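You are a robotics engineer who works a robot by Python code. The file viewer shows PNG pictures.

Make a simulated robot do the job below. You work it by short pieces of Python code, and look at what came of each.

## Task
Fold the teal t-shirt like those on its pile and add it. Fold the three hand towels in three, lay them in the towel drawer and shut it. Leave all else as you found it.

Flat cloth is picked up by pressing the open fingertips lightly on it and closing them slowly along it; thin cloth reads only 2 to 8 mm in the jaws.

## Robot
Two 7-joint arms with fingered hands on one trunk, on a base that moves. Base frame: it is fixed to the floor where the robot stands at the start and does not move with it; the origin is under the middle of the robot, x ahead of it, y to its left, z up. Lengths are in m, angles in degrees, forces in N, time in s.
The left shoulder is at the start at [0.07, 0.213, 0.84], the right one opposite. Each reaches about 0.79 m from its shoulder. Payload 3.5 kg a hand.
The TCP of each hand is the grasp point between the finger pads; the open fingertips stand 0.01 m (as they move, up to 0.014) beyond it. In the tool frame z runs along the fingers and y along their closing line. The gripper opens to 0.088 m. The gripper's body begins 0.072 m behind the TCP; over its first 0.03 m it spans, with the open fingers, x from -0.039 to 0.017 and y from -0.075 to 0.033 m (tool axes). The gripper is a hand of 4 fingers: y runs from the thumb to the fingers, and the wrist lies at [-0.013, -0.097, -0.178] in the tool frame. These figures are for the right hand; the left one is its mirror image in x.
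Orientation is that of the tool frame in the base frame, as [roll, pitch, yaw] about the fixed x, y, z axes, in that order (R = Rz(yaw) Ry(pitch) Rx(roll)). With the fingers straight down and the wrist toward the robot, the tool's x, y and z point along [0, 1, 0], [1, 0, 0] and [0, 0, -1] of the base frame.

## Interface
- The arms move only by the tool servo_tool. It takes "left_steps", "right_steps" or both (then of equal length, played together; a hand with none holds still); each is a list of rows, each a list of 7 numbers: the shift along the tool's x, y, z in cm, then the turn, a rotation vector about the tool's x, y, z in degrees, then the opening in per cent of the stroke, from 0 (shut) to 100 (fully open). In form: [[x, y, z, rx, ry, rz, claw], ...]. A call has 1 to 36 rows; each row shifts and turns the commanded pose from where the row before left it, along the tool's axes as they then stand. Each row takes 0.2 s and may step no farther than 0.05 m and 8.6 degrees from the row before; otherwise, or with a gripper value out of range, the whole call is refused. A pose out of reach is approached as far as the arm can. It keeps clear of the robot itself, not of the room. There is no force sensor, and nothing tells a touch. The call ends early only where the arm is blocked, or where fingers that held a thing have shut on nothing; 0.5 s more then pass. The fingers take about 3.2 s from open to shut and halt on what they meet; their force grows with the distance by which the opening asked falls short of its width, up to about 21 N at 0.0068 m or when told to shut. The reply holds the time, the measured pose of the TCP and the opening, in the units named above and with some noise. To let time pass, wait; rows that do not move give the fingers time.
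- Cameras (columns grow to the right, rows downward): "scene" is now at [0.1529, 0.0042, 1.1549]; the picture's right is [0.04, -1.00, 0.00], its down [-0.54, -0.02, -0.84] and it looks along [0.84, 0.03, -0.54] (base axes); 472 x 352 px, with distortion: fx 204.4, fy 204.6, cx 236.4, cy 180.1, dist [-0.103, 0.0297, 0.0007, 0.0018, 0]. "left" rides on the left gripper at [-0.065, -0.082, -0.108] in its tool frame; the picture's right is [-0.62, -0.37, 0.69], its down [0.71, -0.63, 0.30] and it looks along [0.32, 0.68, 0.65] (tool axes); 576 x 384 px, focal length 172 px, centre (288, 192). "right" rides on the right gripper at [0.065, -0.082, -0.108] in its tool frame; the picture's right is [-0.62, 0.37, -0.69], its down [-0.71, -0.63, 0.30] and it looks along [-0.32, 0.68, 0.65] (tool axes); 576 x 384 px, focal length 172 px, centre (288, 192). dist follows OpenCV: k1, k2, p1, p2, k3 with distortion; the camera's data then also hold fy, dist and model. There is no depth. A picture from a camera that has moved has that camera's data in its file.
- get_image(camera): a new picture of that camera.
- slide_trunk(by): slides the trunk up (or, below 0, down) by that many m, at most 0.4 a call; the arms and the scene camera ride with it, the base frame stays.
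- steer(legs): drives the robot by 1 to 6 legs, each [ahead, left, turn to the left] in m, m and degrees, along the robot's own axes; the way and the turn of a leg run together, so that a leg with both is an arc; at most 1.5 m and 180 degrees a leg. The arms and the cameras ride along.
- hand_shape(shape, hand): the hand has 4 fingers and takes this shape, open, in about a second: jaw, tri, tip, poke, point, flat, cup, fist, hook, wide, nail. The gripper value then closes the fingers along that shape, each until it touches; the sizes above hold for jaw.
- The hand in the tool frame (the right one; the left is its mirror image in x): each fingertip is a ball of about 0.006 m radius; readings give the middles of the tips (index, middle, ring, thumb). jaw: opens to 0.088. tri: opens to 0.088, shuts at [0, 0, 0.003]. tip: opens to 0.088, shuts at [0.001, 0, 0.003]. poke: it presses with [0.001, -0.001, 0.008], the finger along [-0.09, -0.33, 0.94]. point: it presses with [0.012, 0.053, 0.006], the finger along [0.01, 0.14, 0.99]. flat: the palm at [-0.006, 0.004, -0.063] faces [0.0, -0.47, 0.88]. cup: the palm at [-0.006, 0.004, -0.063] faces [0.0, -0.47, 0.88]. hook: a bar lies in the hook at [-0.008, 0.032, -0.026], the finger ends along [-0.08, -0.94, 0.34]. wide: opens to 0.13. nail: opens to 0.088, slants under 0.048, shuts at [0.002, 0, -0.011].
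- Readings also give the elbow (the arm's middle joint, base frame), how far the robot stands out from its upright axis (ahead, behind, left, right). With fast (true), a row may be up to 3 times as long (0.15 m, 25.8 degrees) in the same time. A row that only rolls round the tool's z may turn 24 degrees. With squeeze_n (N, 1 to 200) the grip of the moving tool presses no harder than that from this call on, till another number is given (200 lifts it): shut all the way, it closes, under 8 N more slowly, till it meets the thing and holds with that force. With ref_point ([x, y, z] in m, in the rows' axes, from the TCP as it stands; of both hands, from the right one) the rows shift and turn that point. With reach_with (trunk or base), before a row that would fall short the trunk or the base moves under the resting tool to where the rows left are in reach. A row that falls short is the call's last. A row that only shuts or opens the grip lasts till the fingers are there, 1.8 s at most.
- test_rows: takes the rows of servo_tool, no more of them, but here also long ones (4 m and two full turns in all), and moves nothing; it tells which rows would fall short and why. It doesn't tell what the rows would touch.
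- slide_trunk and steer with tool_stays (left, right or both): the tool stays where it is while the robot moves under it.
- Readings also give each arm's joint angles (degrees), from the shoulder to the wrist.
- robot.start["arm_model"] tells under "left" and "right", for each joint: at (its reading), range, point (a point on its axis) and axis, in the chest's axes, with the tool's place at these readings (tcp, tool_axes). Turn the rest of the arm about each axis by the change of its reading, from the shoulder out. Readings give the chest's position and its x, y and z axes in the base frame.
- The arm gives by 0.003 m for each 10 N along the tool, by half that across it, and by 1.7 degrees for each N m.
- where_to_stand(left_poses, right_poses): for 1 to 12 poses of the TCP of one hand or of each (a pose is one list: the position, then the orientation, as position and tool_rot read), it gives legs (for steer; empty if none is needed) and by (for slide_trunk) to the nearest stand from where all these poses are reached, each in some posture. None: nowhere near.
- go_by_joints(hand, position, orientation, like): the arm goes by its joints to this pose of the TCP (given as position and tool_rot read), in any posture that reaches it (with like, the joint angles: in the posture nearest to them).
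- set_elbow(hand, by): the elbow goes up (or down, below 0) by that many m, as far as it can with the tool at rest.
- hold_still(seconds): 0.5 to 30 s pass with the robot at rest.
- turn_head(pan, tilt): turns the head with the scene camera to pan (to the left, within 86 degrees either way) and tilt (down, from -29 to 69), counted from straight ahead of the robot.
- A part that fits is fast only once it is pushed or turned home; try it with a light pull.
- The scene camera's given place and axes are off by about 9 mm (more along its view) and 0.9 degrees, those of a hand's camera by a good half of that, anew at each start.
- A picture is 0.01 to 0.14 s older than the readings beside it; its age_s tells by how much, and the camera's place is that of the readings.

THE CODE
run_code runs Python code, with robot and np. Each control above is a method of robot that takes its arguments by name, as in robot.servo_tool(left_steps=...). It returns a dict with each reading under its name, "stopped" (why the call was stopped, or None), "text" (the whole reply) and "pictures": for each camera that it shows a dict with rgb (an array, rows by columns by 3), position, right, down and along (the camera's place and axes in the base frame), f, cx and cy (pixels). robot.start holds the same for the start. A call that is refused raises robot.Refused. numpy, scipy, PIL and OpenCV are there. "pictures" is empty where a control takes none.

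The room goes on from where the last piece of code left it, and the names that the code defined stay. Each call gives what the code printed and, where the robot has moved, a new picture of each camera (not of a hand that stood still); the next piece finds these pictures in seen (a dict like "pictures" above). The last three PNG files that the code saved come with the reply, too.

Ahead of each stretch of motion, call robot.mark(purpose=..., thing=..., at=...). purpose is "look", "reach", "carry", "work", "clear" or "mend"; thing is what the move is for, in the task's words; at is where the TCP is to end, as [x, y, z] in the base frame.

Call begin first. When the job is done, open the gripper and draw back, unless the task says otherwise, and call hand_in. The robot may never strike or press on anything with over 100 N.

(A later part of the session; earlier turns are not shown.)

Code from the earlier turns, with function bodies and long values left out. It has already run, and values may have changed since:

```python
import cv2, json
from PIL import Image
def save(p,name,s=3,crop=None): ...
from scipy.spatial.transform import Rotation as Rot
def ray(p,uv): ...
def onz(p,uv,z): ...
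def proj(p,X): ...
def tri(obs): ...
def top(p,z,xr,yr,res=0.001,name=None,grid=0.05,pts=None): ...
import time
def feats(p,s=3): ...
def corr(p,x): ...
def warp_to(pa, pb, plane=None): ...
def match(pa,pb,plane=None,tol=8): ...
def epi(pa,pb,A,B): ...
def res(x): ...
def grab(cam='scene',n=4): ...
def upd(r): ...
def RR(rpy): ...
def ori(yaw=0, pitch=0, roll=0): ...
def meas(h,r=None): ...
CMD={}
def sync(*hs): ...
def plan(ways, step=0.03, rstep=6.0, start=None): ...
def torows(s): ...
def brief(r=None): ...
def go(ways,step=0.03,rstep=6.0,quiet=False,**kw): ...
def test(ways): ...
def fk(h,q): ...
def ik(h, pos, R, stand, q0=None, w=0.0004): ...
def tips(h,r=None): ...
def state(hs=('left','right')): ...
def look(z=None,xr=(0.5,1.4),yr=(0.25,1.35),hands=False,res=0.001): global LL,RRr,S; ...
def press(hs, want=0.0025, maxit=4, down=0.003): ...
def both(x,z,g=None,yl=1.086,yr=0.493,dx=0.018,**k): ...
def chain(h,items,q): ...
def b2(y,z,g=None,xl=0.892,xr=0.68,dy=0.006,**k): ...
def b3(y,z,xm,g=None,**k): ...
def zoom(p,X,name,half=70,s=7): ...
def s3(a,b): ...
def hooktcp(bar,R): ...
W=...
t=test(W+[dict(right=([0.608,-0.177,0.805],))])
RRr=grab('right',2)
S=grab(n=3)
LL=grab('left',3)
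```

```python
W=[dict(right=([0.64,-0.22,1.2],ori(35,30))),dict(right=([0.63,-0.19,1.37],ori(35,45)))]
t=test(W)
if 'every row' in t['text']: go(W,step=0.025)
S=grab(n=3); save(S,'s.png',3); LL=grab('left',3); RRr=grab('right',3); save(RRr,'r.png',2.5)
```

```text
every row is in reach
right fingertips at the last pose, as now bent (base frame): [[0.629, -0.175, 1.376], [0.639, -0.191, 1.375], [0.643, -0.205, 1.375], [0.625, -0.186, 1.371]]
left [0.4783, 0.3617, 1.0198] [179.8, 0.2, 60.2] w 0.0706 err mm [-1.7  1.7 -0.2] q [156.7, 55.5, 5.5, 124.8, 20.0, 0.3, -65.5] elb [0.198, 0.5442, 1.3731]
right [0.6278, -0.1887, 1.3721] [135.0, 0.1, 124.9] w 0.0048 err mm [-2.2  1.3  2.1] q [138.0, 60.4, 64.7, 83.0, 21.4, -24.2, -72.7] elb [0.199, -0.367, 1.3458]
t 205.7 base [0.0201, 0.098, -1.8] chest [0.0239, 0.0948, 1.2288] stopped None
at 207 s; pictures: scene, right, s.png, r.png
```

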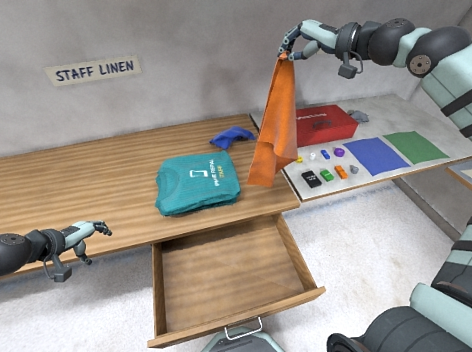

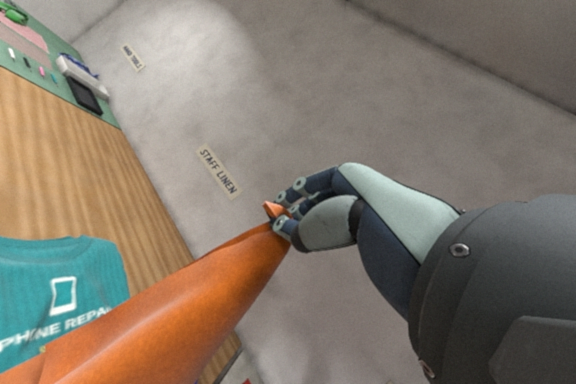

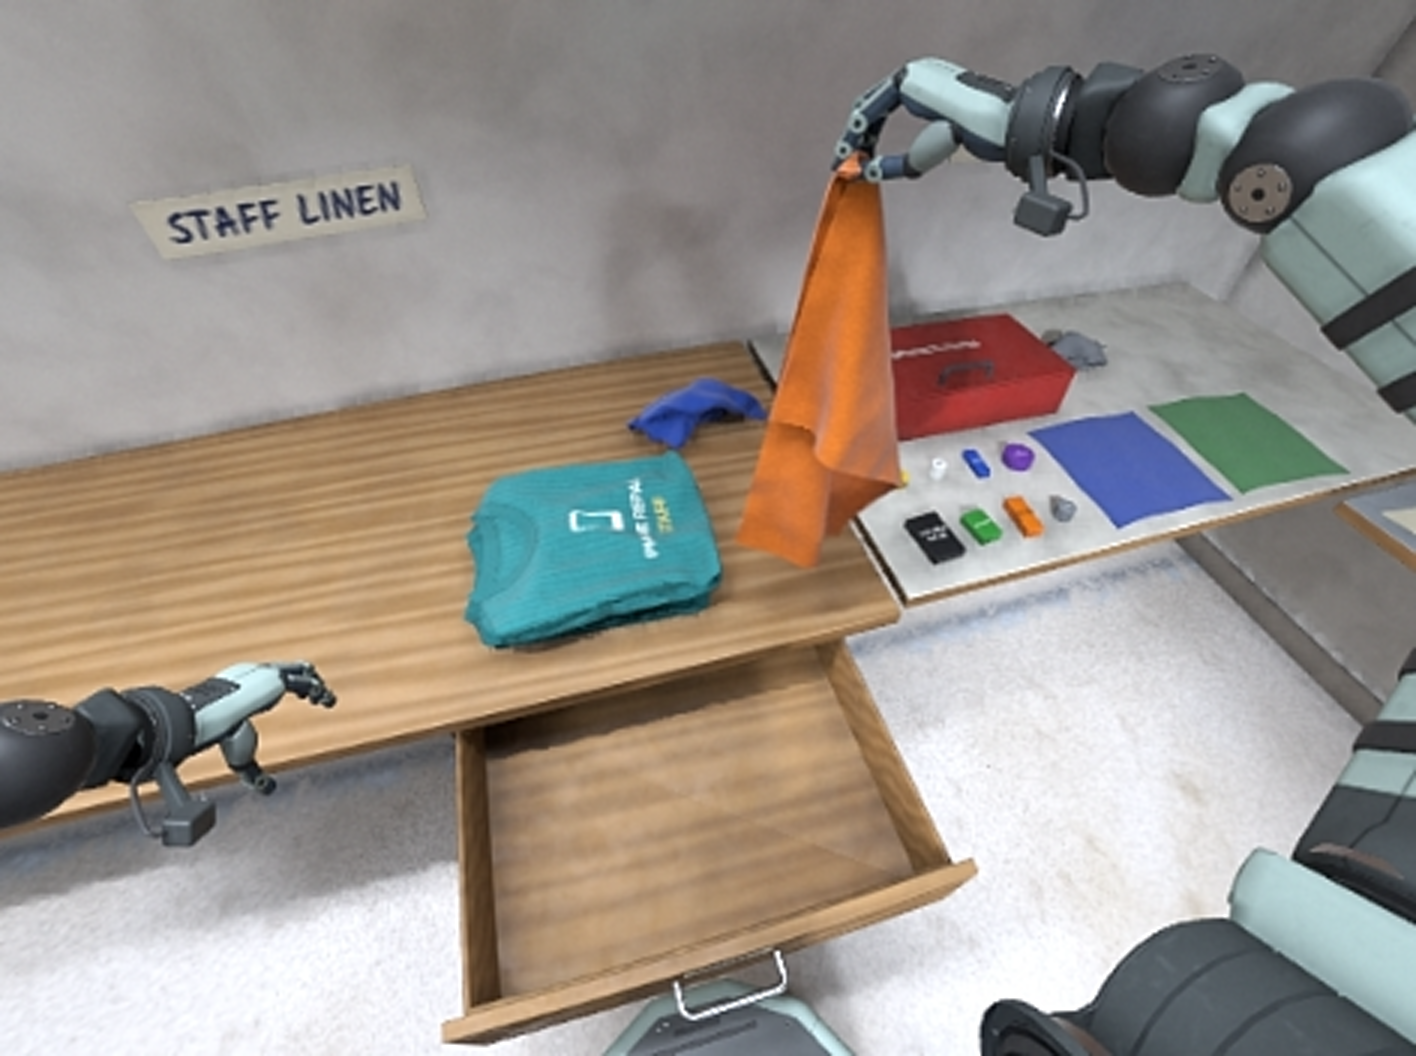

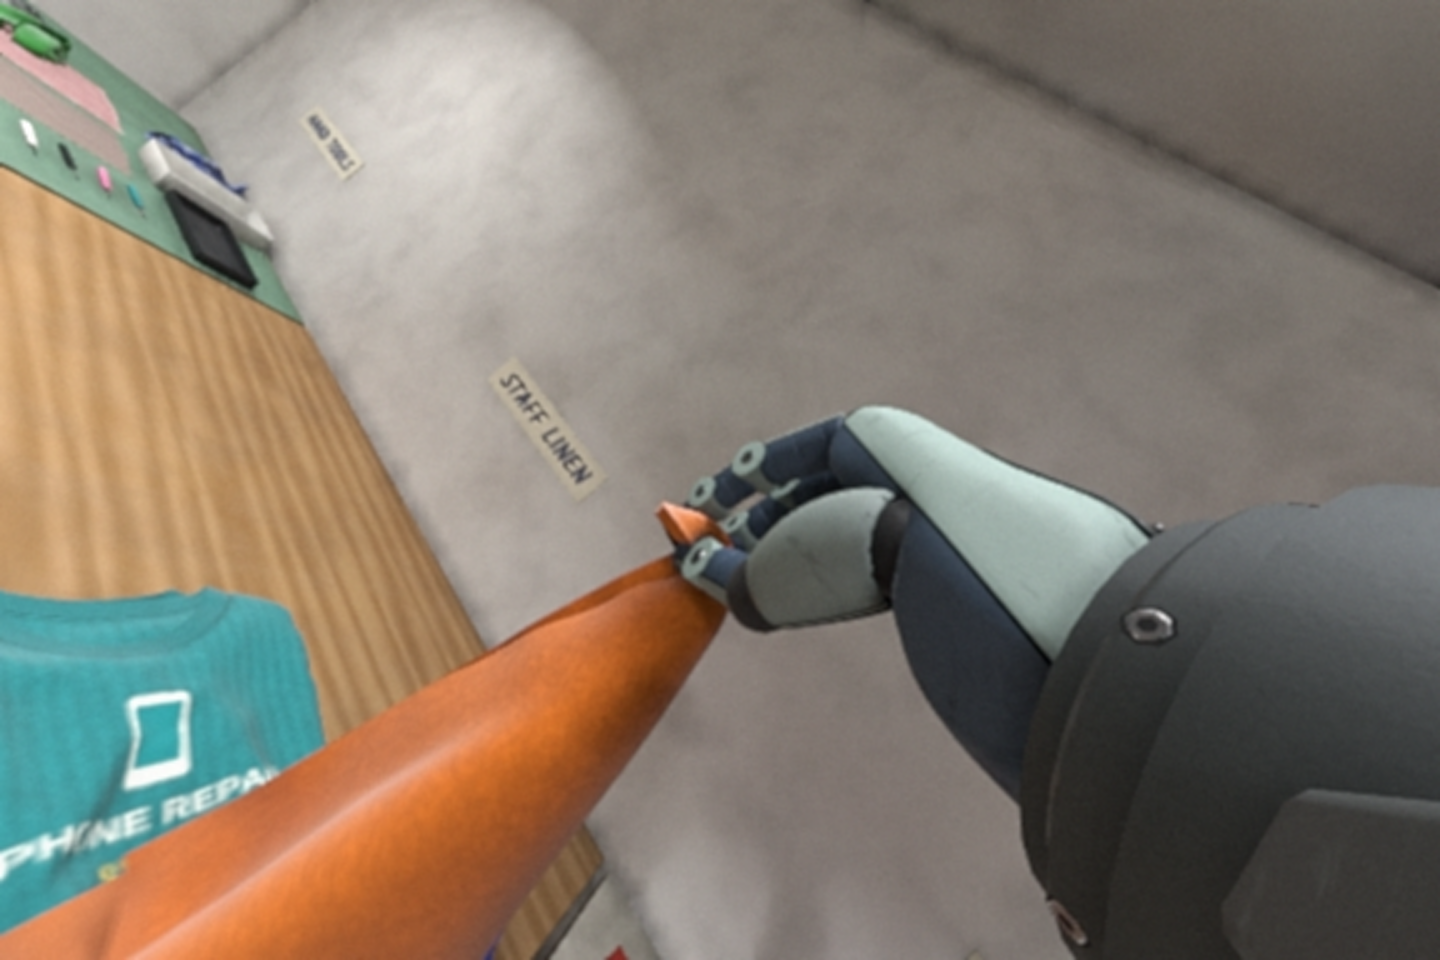

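```python
robot.mark(purpose='carry',thing='orange hand towel',at=[0.72,0.72,1.39])
W=[dict(right=([0.53,-0.10,1.385],ori(40,45))),dict(right=([0.52,0.02,1.39],ori(45,45)),left=([0.45,0.40,1.05],ori(-40,10),80))]
t=test(W)
if 'every row' in t['text']:
    go(W,step=0.025)
    upd(robot.steer(legs=[[0,0.50,0],[0.17,0.19,0.3]])); upd(robot.turn_head(pan=0,tilt=42)); sync(); brief()
S=grab(n=4); save(S,'s.png',3); LL=grab('left',3); RRr=grab('right',3); save(LL,'l.png',2.5)
```

```text
every row is in reach
left fingertips at the last pose, as now bent (base frame): [[0.477, 0.372, 1.053], [0.486, 0.382, 1.054], [0.494, 0.394, 1.057], [0.417, 0.428, 1.04]]
right fingertips at the last pose, as now bent (base frame): [[0.516, 0.035, 1.396], [0.53, 0.022, 1.396], [0.536, 0.008, 1.394], [0.515, 0.024, 1.391]]
left [0.4482, 0.4027, 1.0495] [169.7, 0.0, 50.0] w 0.0706 err mm [-1.8  2.7 -0.5] q [147.0, 98.3, 46.6, 123.5, 58.0, -8.6, -96.1] elb [0.1101, 0.6, 1.1999]
right [0.5177, 0.0223, 1.3916] [134.9, 0.1, 135.2] w 0.0048 err mm [-2.3  2.3  1.6] q [144.5, 52.6, 73.0, 112.4, 24.2, -3.3, -51.3] elb [0.2022, -0.3411, 1.388]
t 210.8 base [0.0201, 0.098, -1.8] chest [0.0234, 0.0957, 1.2291] stopped None
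left [0.6353, 1.0895, 1.0499] [169.7, 0.0, 50.4] w 0.0706 err mm [0. 0. 0.] q [147.0, 98.3, 46.6, 123.6, 57.9, -8.5, -96.0] elb [0.296, 1.2852, 1.2001]
right [0.7075, 0.7104, 1.3915] [134.9, 0.1, 135.6] w 0.0048 err mm [0. 0. 0.] q [144.5, 52.6, 73.0, 112.4, 24.2, -3.4, -51.3] elb [0.3942, 0.345, 1.3879]
t 217.2 base [0.2127, 0.779, -1.2] chest [0.213, 0.7799, 1.2289] stopped None
at 218 s; pictures: scene, right, left, s.png, l.png
```

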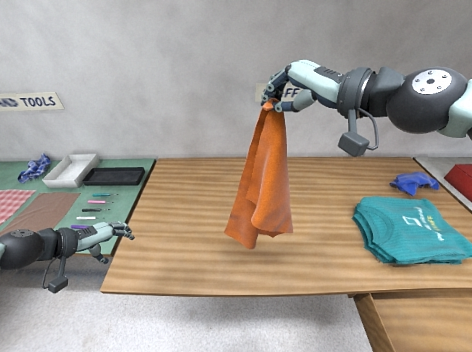

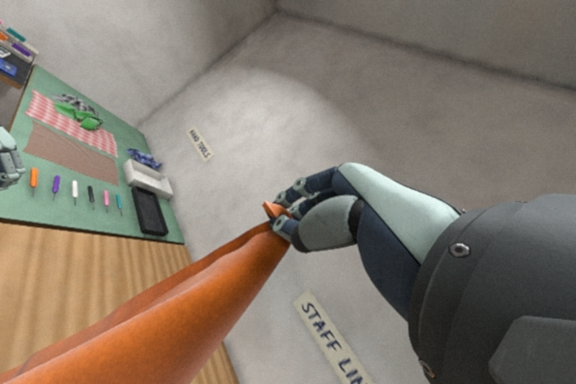

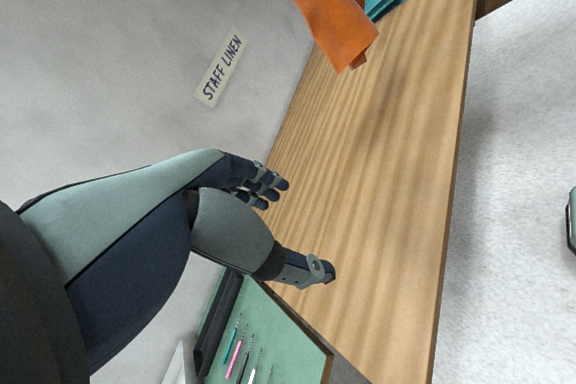

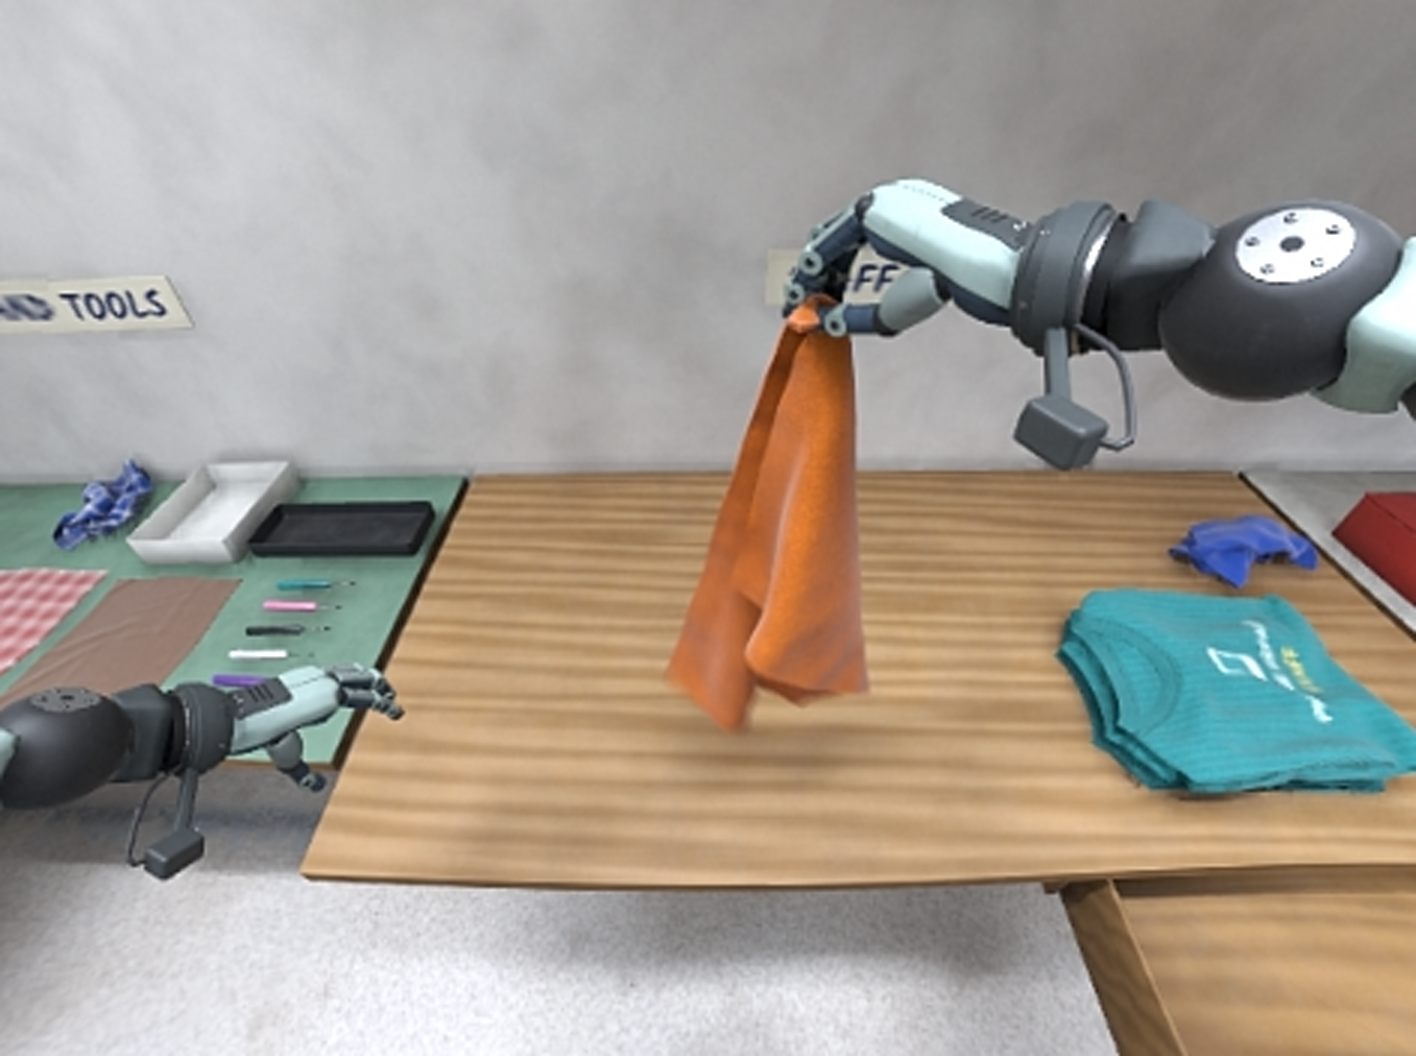

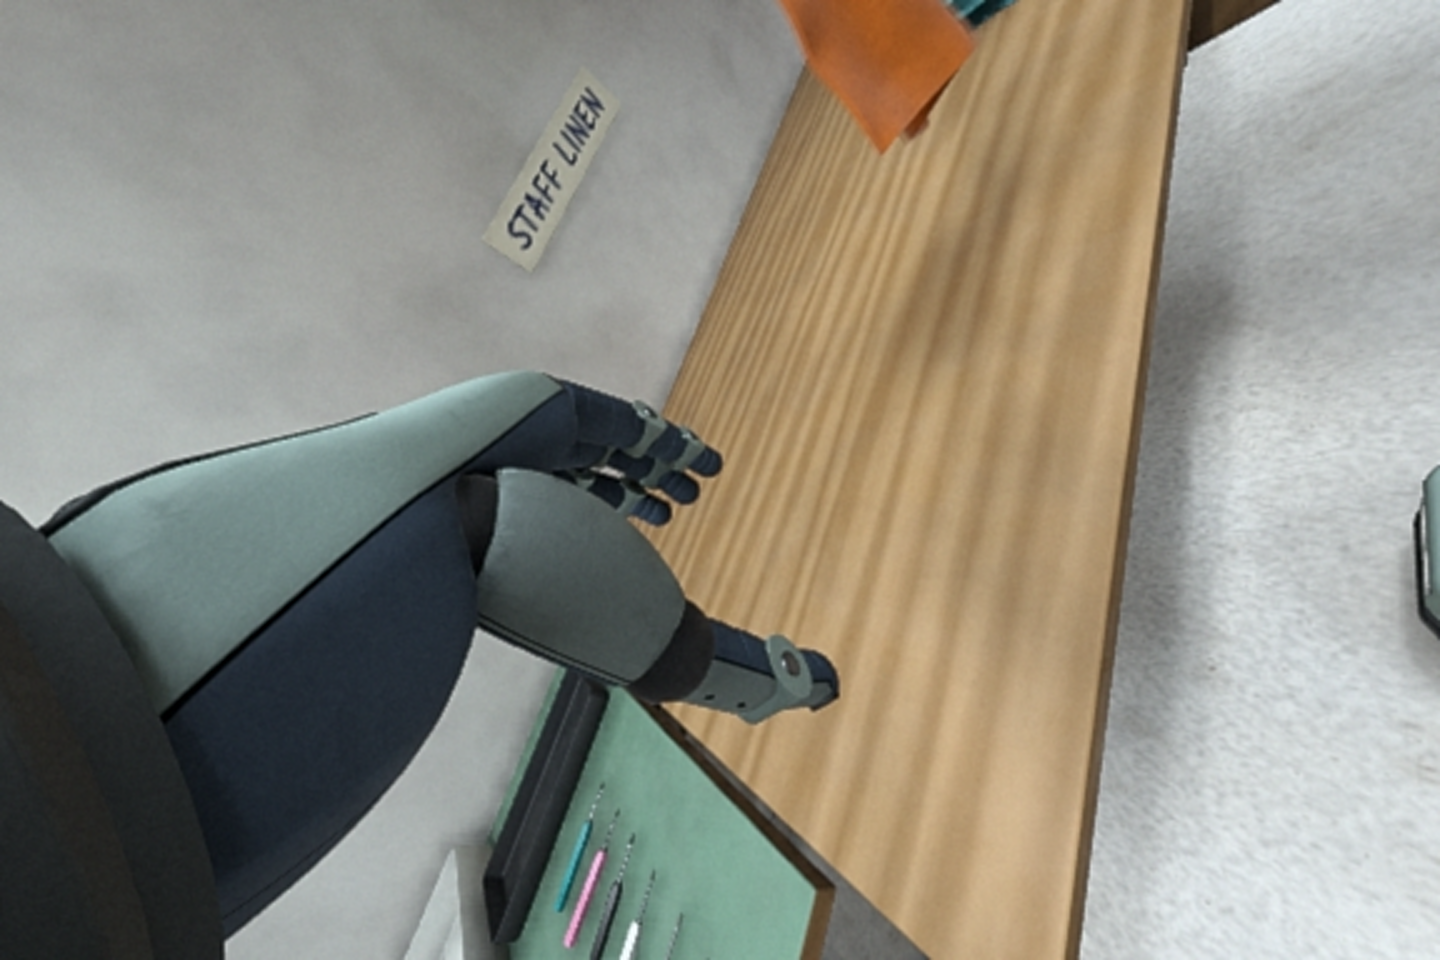

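```python
upd(robot.hold_still(seconds=2))
S=grab(n=2); LL=grab('left',2)
zs=zoom(S,[0.72,0.75,1.05],'s.png',70,7); zl=zoom(LL,[0.72,0.76,0.95],'l.png',70,7)
```

```text
s.png origin 173 148 scale 7
l.png origin 285 9 scale 7
at 223 s; pictures: scene, s.png, l.png
```

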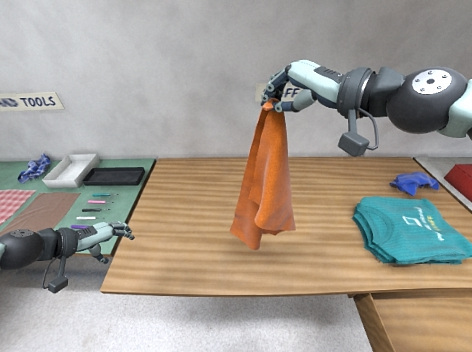

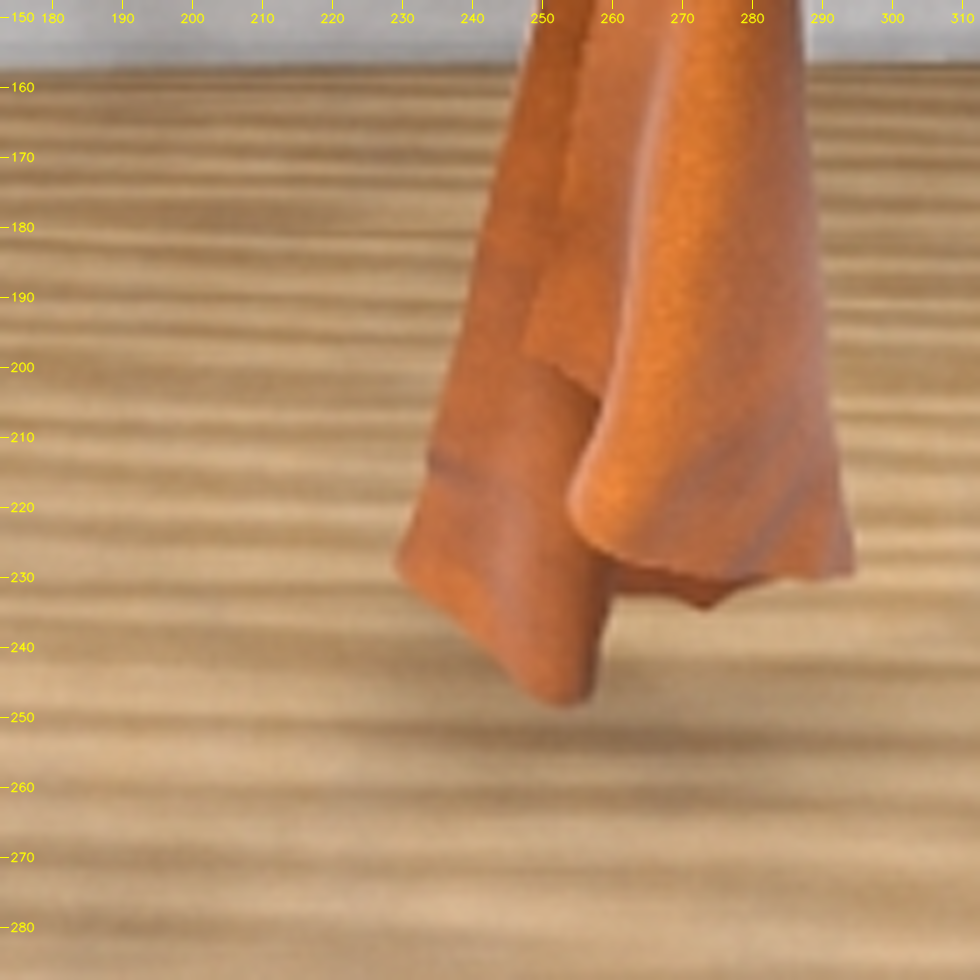

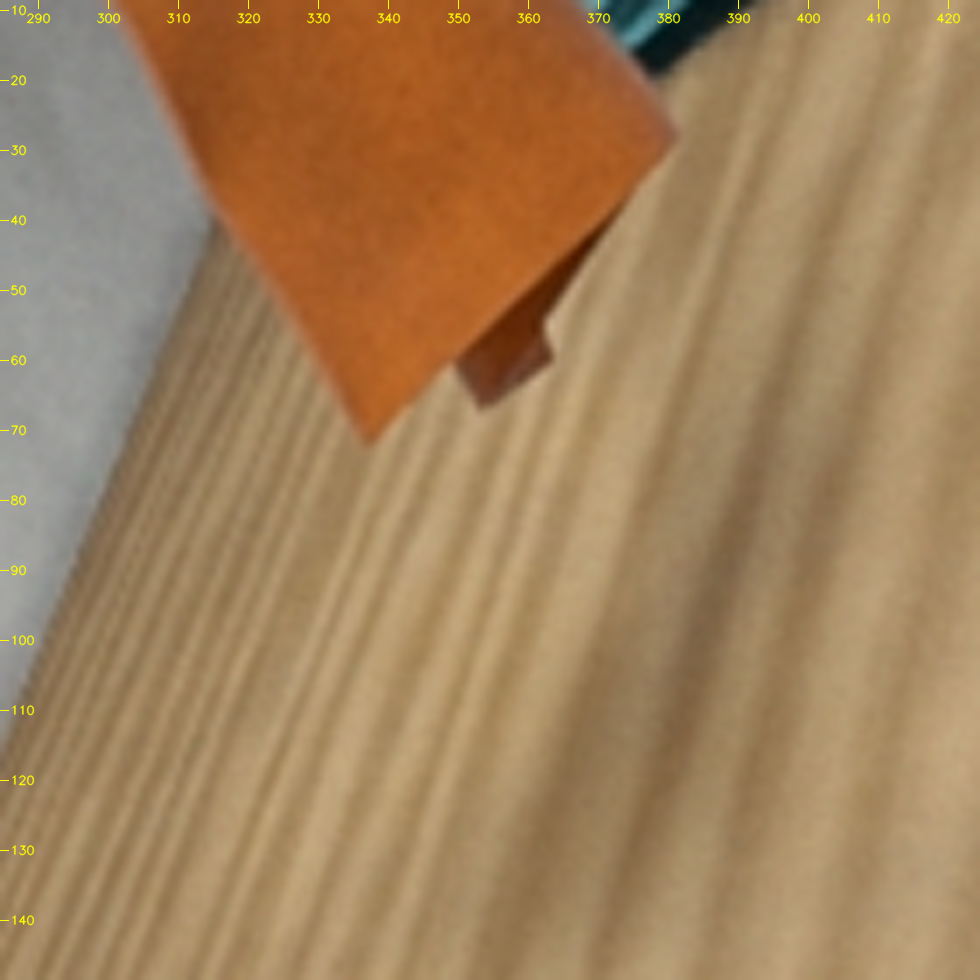

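```python
print('D',tri([(S,zs(395,565)),(LL,zl(371,445))]))
print('fold',tri([(S,zs(565,708)),(LL,zl(680,135))]))
print('low',tri([(S,zs(708,608)),(LL,zl(485,408))]))
def omask(p):
    hsv=cv2.cvtColor(p['rgb'],cv2.COLOR_RGB2HSV); return (hsv[...,0]<14)&(hsv[...,1]>150)
for i in range(6):
    r=robot.get_image(camera='left'); m=omask(r['pictures']['left']); m[100:]=0; v,u=np.nonzero(m); print(r.get('time'),u.mean().round(1),v.mean().round(1),v.max()); time.sleep(0.2)
```

```text
D (array([0.7198, 0.7933, 1.0014]), [0.0024, 0.0024])
fold (array([0.6583, 0.7249, 0.987 ]), [0.0013, 0.0013])
low (array([0.7626, 0.6443, 0.9148]), [0.0102, 0.0102])
None 334.7 31.3 76
None 336.5 30.4 74
None 338.6 29.5 72
None 339.1 29.2 72
None 337.6 30.0 73
None 335.7 30.9 76
at 226 s; pictures: none, as the robot has not moved
```

```python
robot.mark(purpose='reach',thing='orange hand towel',at=[0.701,0.772,1.027])
OD=ori(-42,0,-62); G=np.array([0.701,0.772,1.027]); az=OD.apply([0,0,1])
W=[dict(left=(G-az*0.13,OD,72)),dict(left=(G-az*0.07,OD,72),step=0.02)]
t=test(W+[dict(left=(G,))])
if 'every row' in t['text']: go(W,rstep=7)
S=grab(n=2); LL=grab('left',2)
zs=zoom(S,G,'s.png',70,7); save(LL,'l.png',2.5)
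```

```text
every row is in reach
left fingertips at the last pose, as now bent (base frame): [[0.727, 0.741, 1.029], [0.732, 0.746, 1.017], [0.738, 0.753, 1.006], [0.668, 0.799, 1.026]]
left [0.7426, 0.8182, 1.0593] [-180.0, 62.1, 47.9] w 0.0644 err mm [ 0.2  0.3 -0.6] q [93.8, 38.0, 66.6, 75.6, 5.4, -50.8, -32.7] elb [0.5369, 1.146, 1.234]
right [0.7075, 0.7091, 1.3916] [134.8, 0.1, 135.5] w 0.0048 err mm [ 0.  -1.3  0.1] q [144.7, 52.8, 73.1, 112.7, 24.3, -3.3, -51.2] elb [0.393, 0.3439, 1.3879]
t 229.5 base [0.2128, 0.779, -1.2] chest [0.2143, 0.7788, 1.2289] stopped None
s.png origin 166 159 scale 7
at 230 s; pictures: scene, left, s.png, l.png
```

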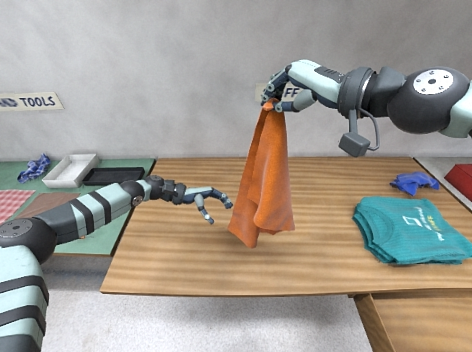

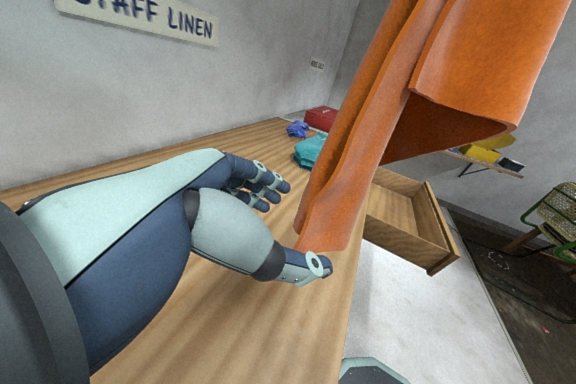

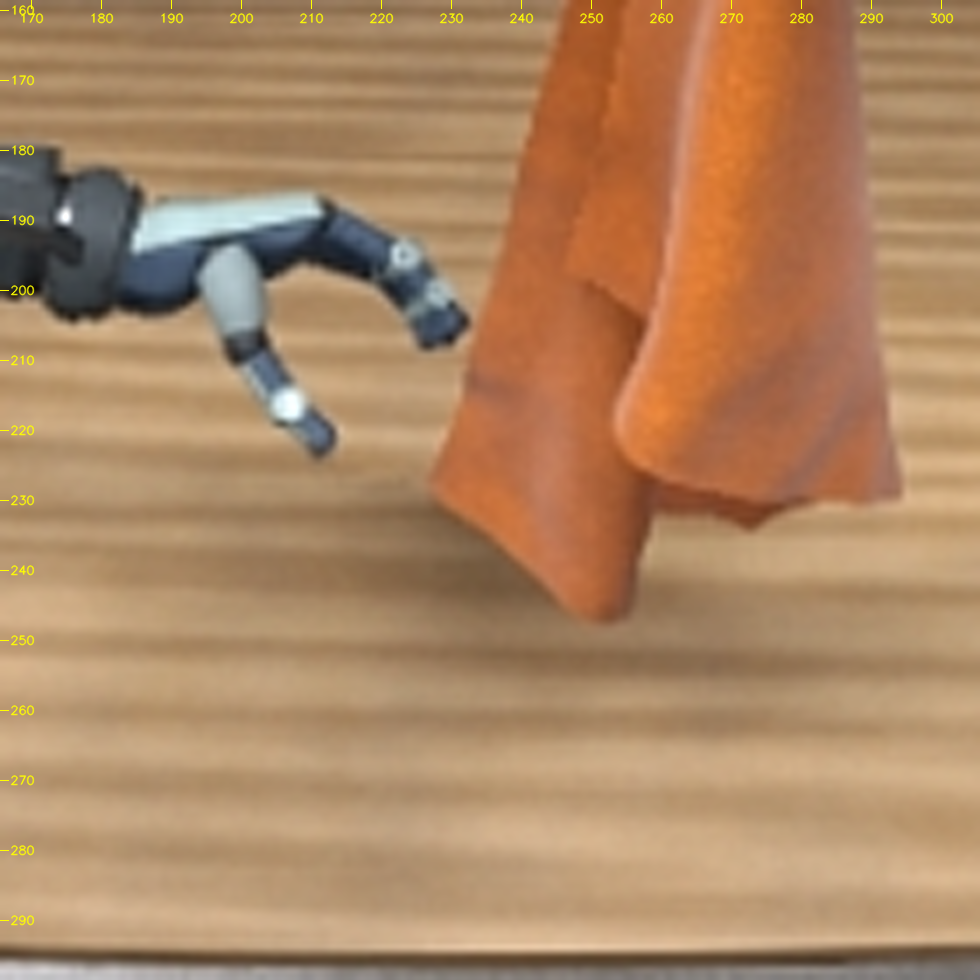

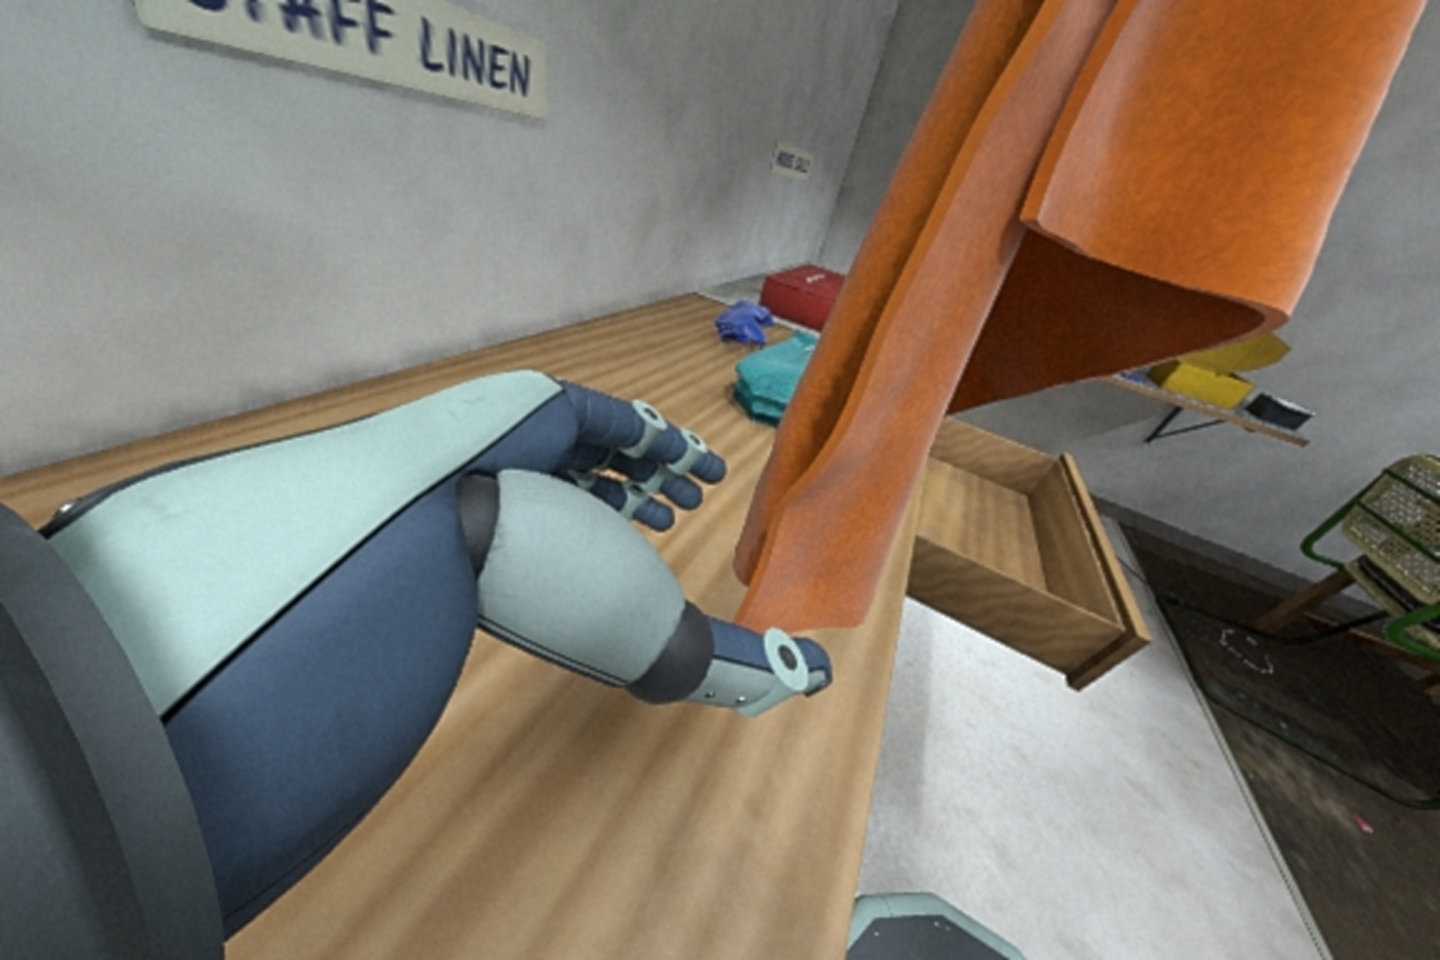

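```python
l25=lambda a,b:((a+.5)/2.5-.5,(b+.5)/2.5-.5)
print('B',tri([(S,zs(567,272)),(LL,l25(1024,217))]))
print('B fold',tri([(S,zs(630,460)),(LL,l25(1285,320))]))
print('D fold',tri([(S,zs(600,622)),(LL,l25(858,622))]))
print('D kink',tri([(S,zs(465,380)),(LL,l25(785,500))]))
print('D',tri([(S,zs(428,488)),(LL,l25(725,640))]))
print(LL['position'],S['position'])
```

```text
B (array([0.703 , 0.7449, 1.1685]), [0.0068, 0.0068])
B fold (array([0.6238, 0.7296, 1.1645]), [0.0038, 0.0038])
D fold (array([0.6753, 0.7281, 0.9689]), [0.0001, 0.0001])
D kink (array([0.7363, 0.7813, 1.0634]), [0.0028, 0.0028])
D (array([0.7359, 0.7994, 0.9872]), [0.0025, 0.0025])
[0.7257 0.9218 1.1679] [0.3654 0.775  1.5231]
at 230 s; pictures: none, as the robot has not moved
```

```python
G=np.array([0.713,0.775,1.02])
go([dict(left=(G-az*0.035,),step=0.015),dict(left=(G,None,60),step=0.012),dict(left=(None,None,0),n=8)])
S=grab(n=2); LL=grab('left',2)
zs=zoom(S,G,'s.png',70,7); save(LL,'l.png',2.5)
```

```text
left [0.7126, 0.7761, 1.0197] [180.0, 62.0, 47.9] w 0.0 err mm [-0.4  1.1 -0.3] q [88.1, 36.4, 68.9, 82.0, 6.0, -40.9, -36.2] elb [0.5409, 1.138, 1.211]
right [0.7074, 0.7091, 1.3916] [134.8, 0.1, 135.5] w 0.0048 err mm [-0.1 -1.3  0.1] q [144.6, 52.8, 73.0, 112.8, 24.2, -3.1, -51.3] elb [0.393, 0.3439, 1.389]
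t 236.9 base [0.2127, 0.779, -1.2] chest [0.2142, 0.779, 1.2301] stopped None
s.png origin 164 157 scale 7
at 237 s; pictures: scene, left, s.png, l.png
```

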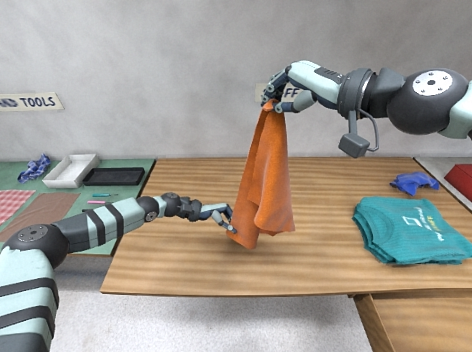

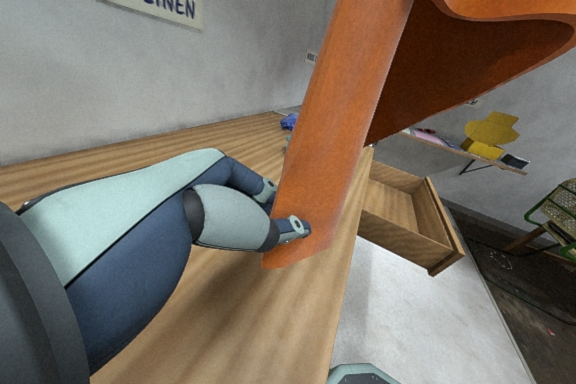

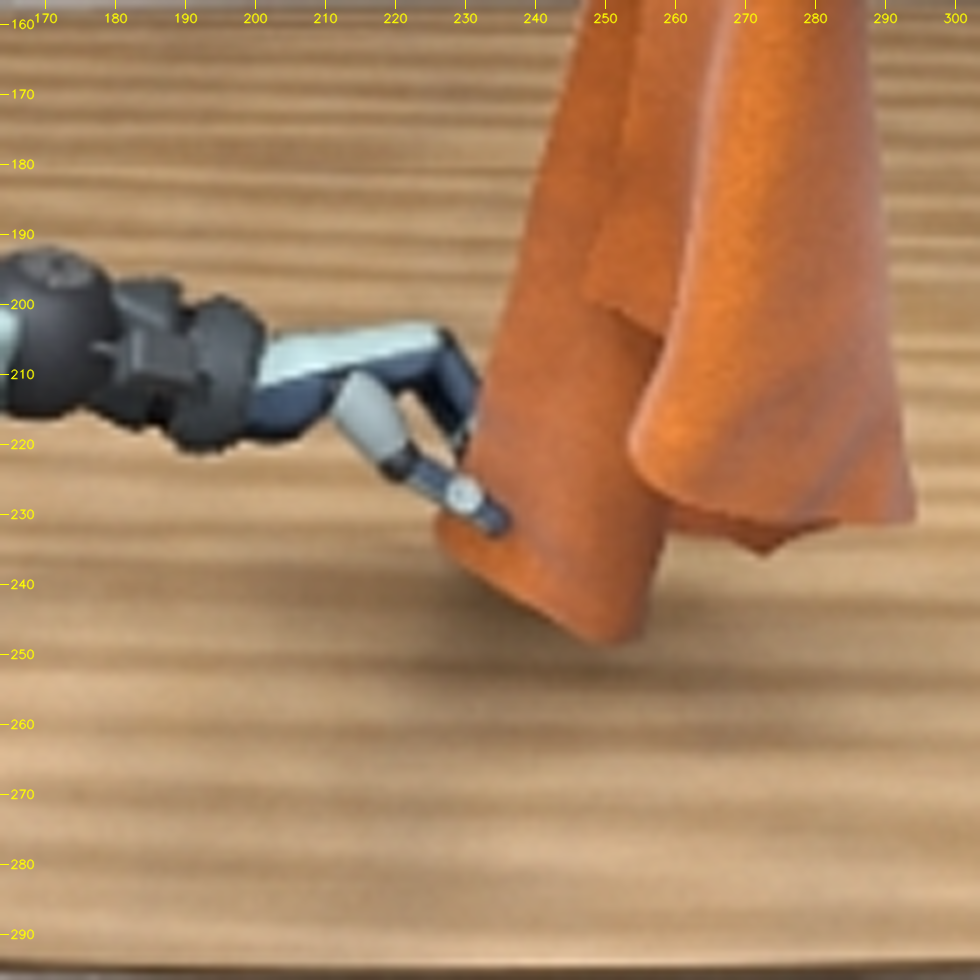

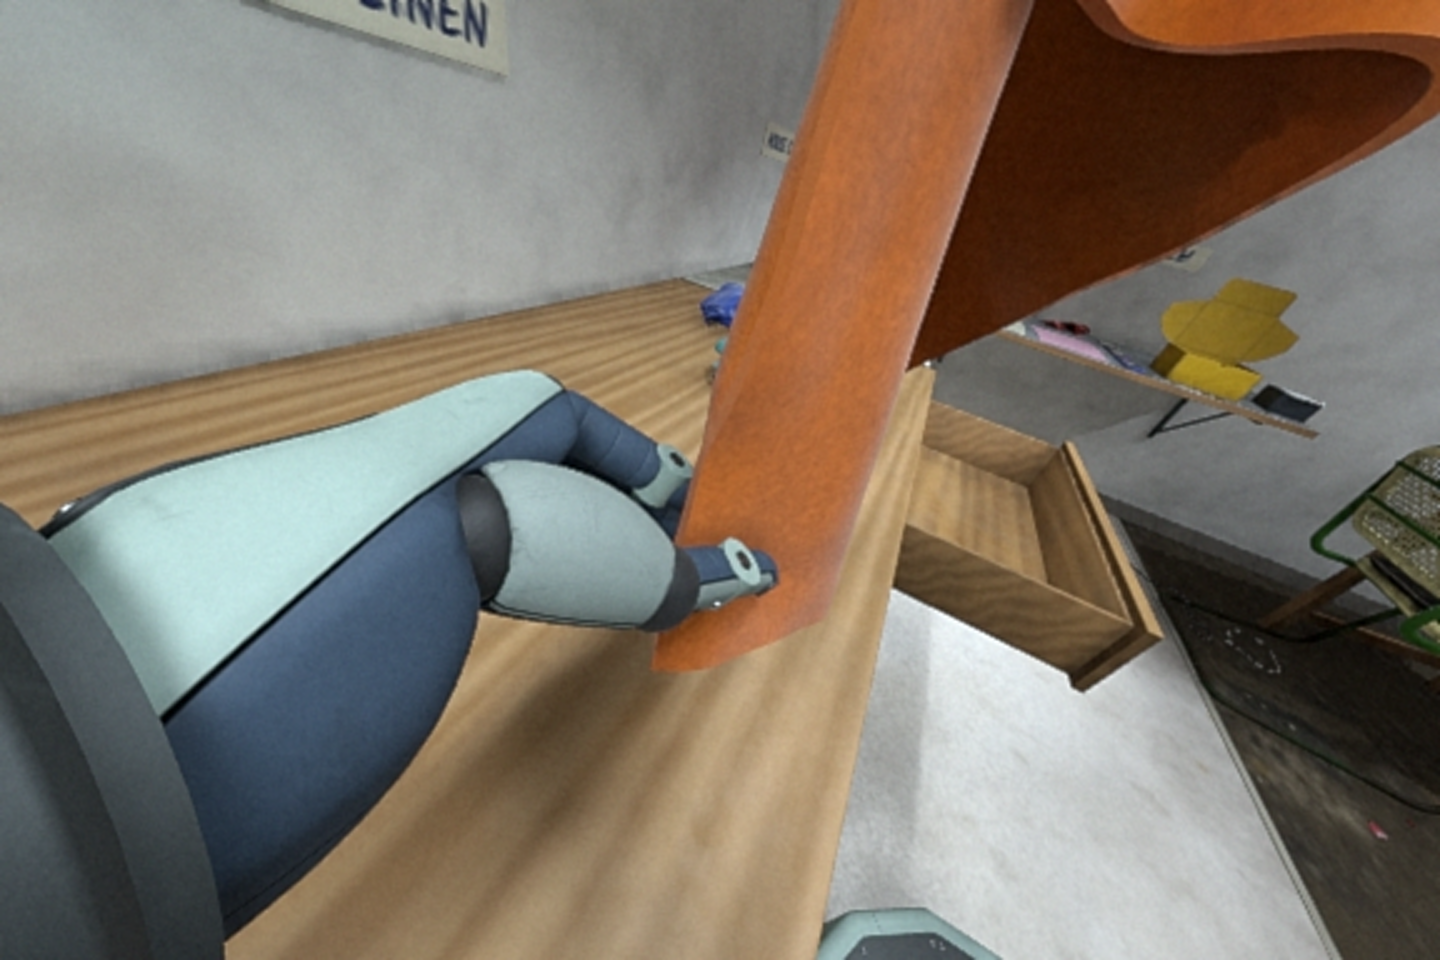

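```python
robot.mark(purpose='work',thing='orange hand towel',at=[0.86,0.97,1.13])
def slerp(a,b,f): return a*Rot.from_rotvec((a.inv()*b).as_rotvec()*f)
def spread(cend,Rl,Rr,dist,n=5,dend=None):
    pl,pr=CMD['left'][0],CMD['right'][0]; c0=(pl+pr)/2; u0=(pl-pr); d0=np.linalg.norm(u0); u0/=d0
    u1=np.array([0.025,1,0]);u1/=np.linalg.norm(u1); ax=np.cross(u0,u1); an=np.arccos(u0@u1); ax/=np.linalg.norm(ax); W=[]
    for i in range(1,n+1):
        f=i/n; u=Rot.from_rotvec(ax*an*f).apply(u0); c=c0+(np.array(cend)-c0)*f; d=min(d0,dist)-0.012 if i<n else dist
        W.append(dict(left=(c+u*d/2,slerp(CMD['left'][1],Rl,f)),right=(c-u*d/2,slerp(CMD['right'][1],Rr,f))))
    return W
W=spread([0.86,0.78,1.13],ori(-5,25,0),ori(25,25,0),0.372)
t=test(W)
if 'every row' in t['text']: go(W,step=0.025)
S=grab(n=2); save(S,'s.png',3); LL=grab('left',2); RRr=grab('right',2)
Image.fromarray(cv2.resize(np.hstack([LL['rgb'],RRr['rgb']]),None,fx=1.6,fy=1.6,interpolation=cv2.INTER_CUBIC)).save('h.png')
```

```text
every row is in reach
left fingertips at the last pose, as now bent (base frame): [[0.871, 0.961, 1.128], [0.871, 0.975, 1.128], [0.865, 0.989, 1.128], [0.859, 0.967, 1.123]]
right fingertips at the last pose, as now bent (base frame): [[0.859, 0.607, 1.131], [0.866, 0.59, 1.13], [0.868, 0.575, 1.131], [0.854, 0.597, 1.13]]
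left [0.8653, 0.9653, 1.1301] [155.0, -0.3, 85.0] w 0.0 err mm [ 0.7 -0.6  0.1] q [123.9, 42.0, 55.4, 100.5, 35.7, 27.1, -42.0] elb [0.493, 1.1661, 1.3459]
right [0.8562, 0.5941, 1.1296] [154.9, 0.1, 115.2] w 0.0048 err mm [ 0.8  0.  -0.4] q [120.8, 46.3, 55.2, 95.5, 19.0, 6.6, -64.1] elb [0.4691, 0.364, 1.327]
t 240.6 base [0.2128, 0.779, -1.3] chest [0.2151, 0.7788, 1.2281] stopped None
at 241 s; pictures: scene, right, left, s.png, h.png
```

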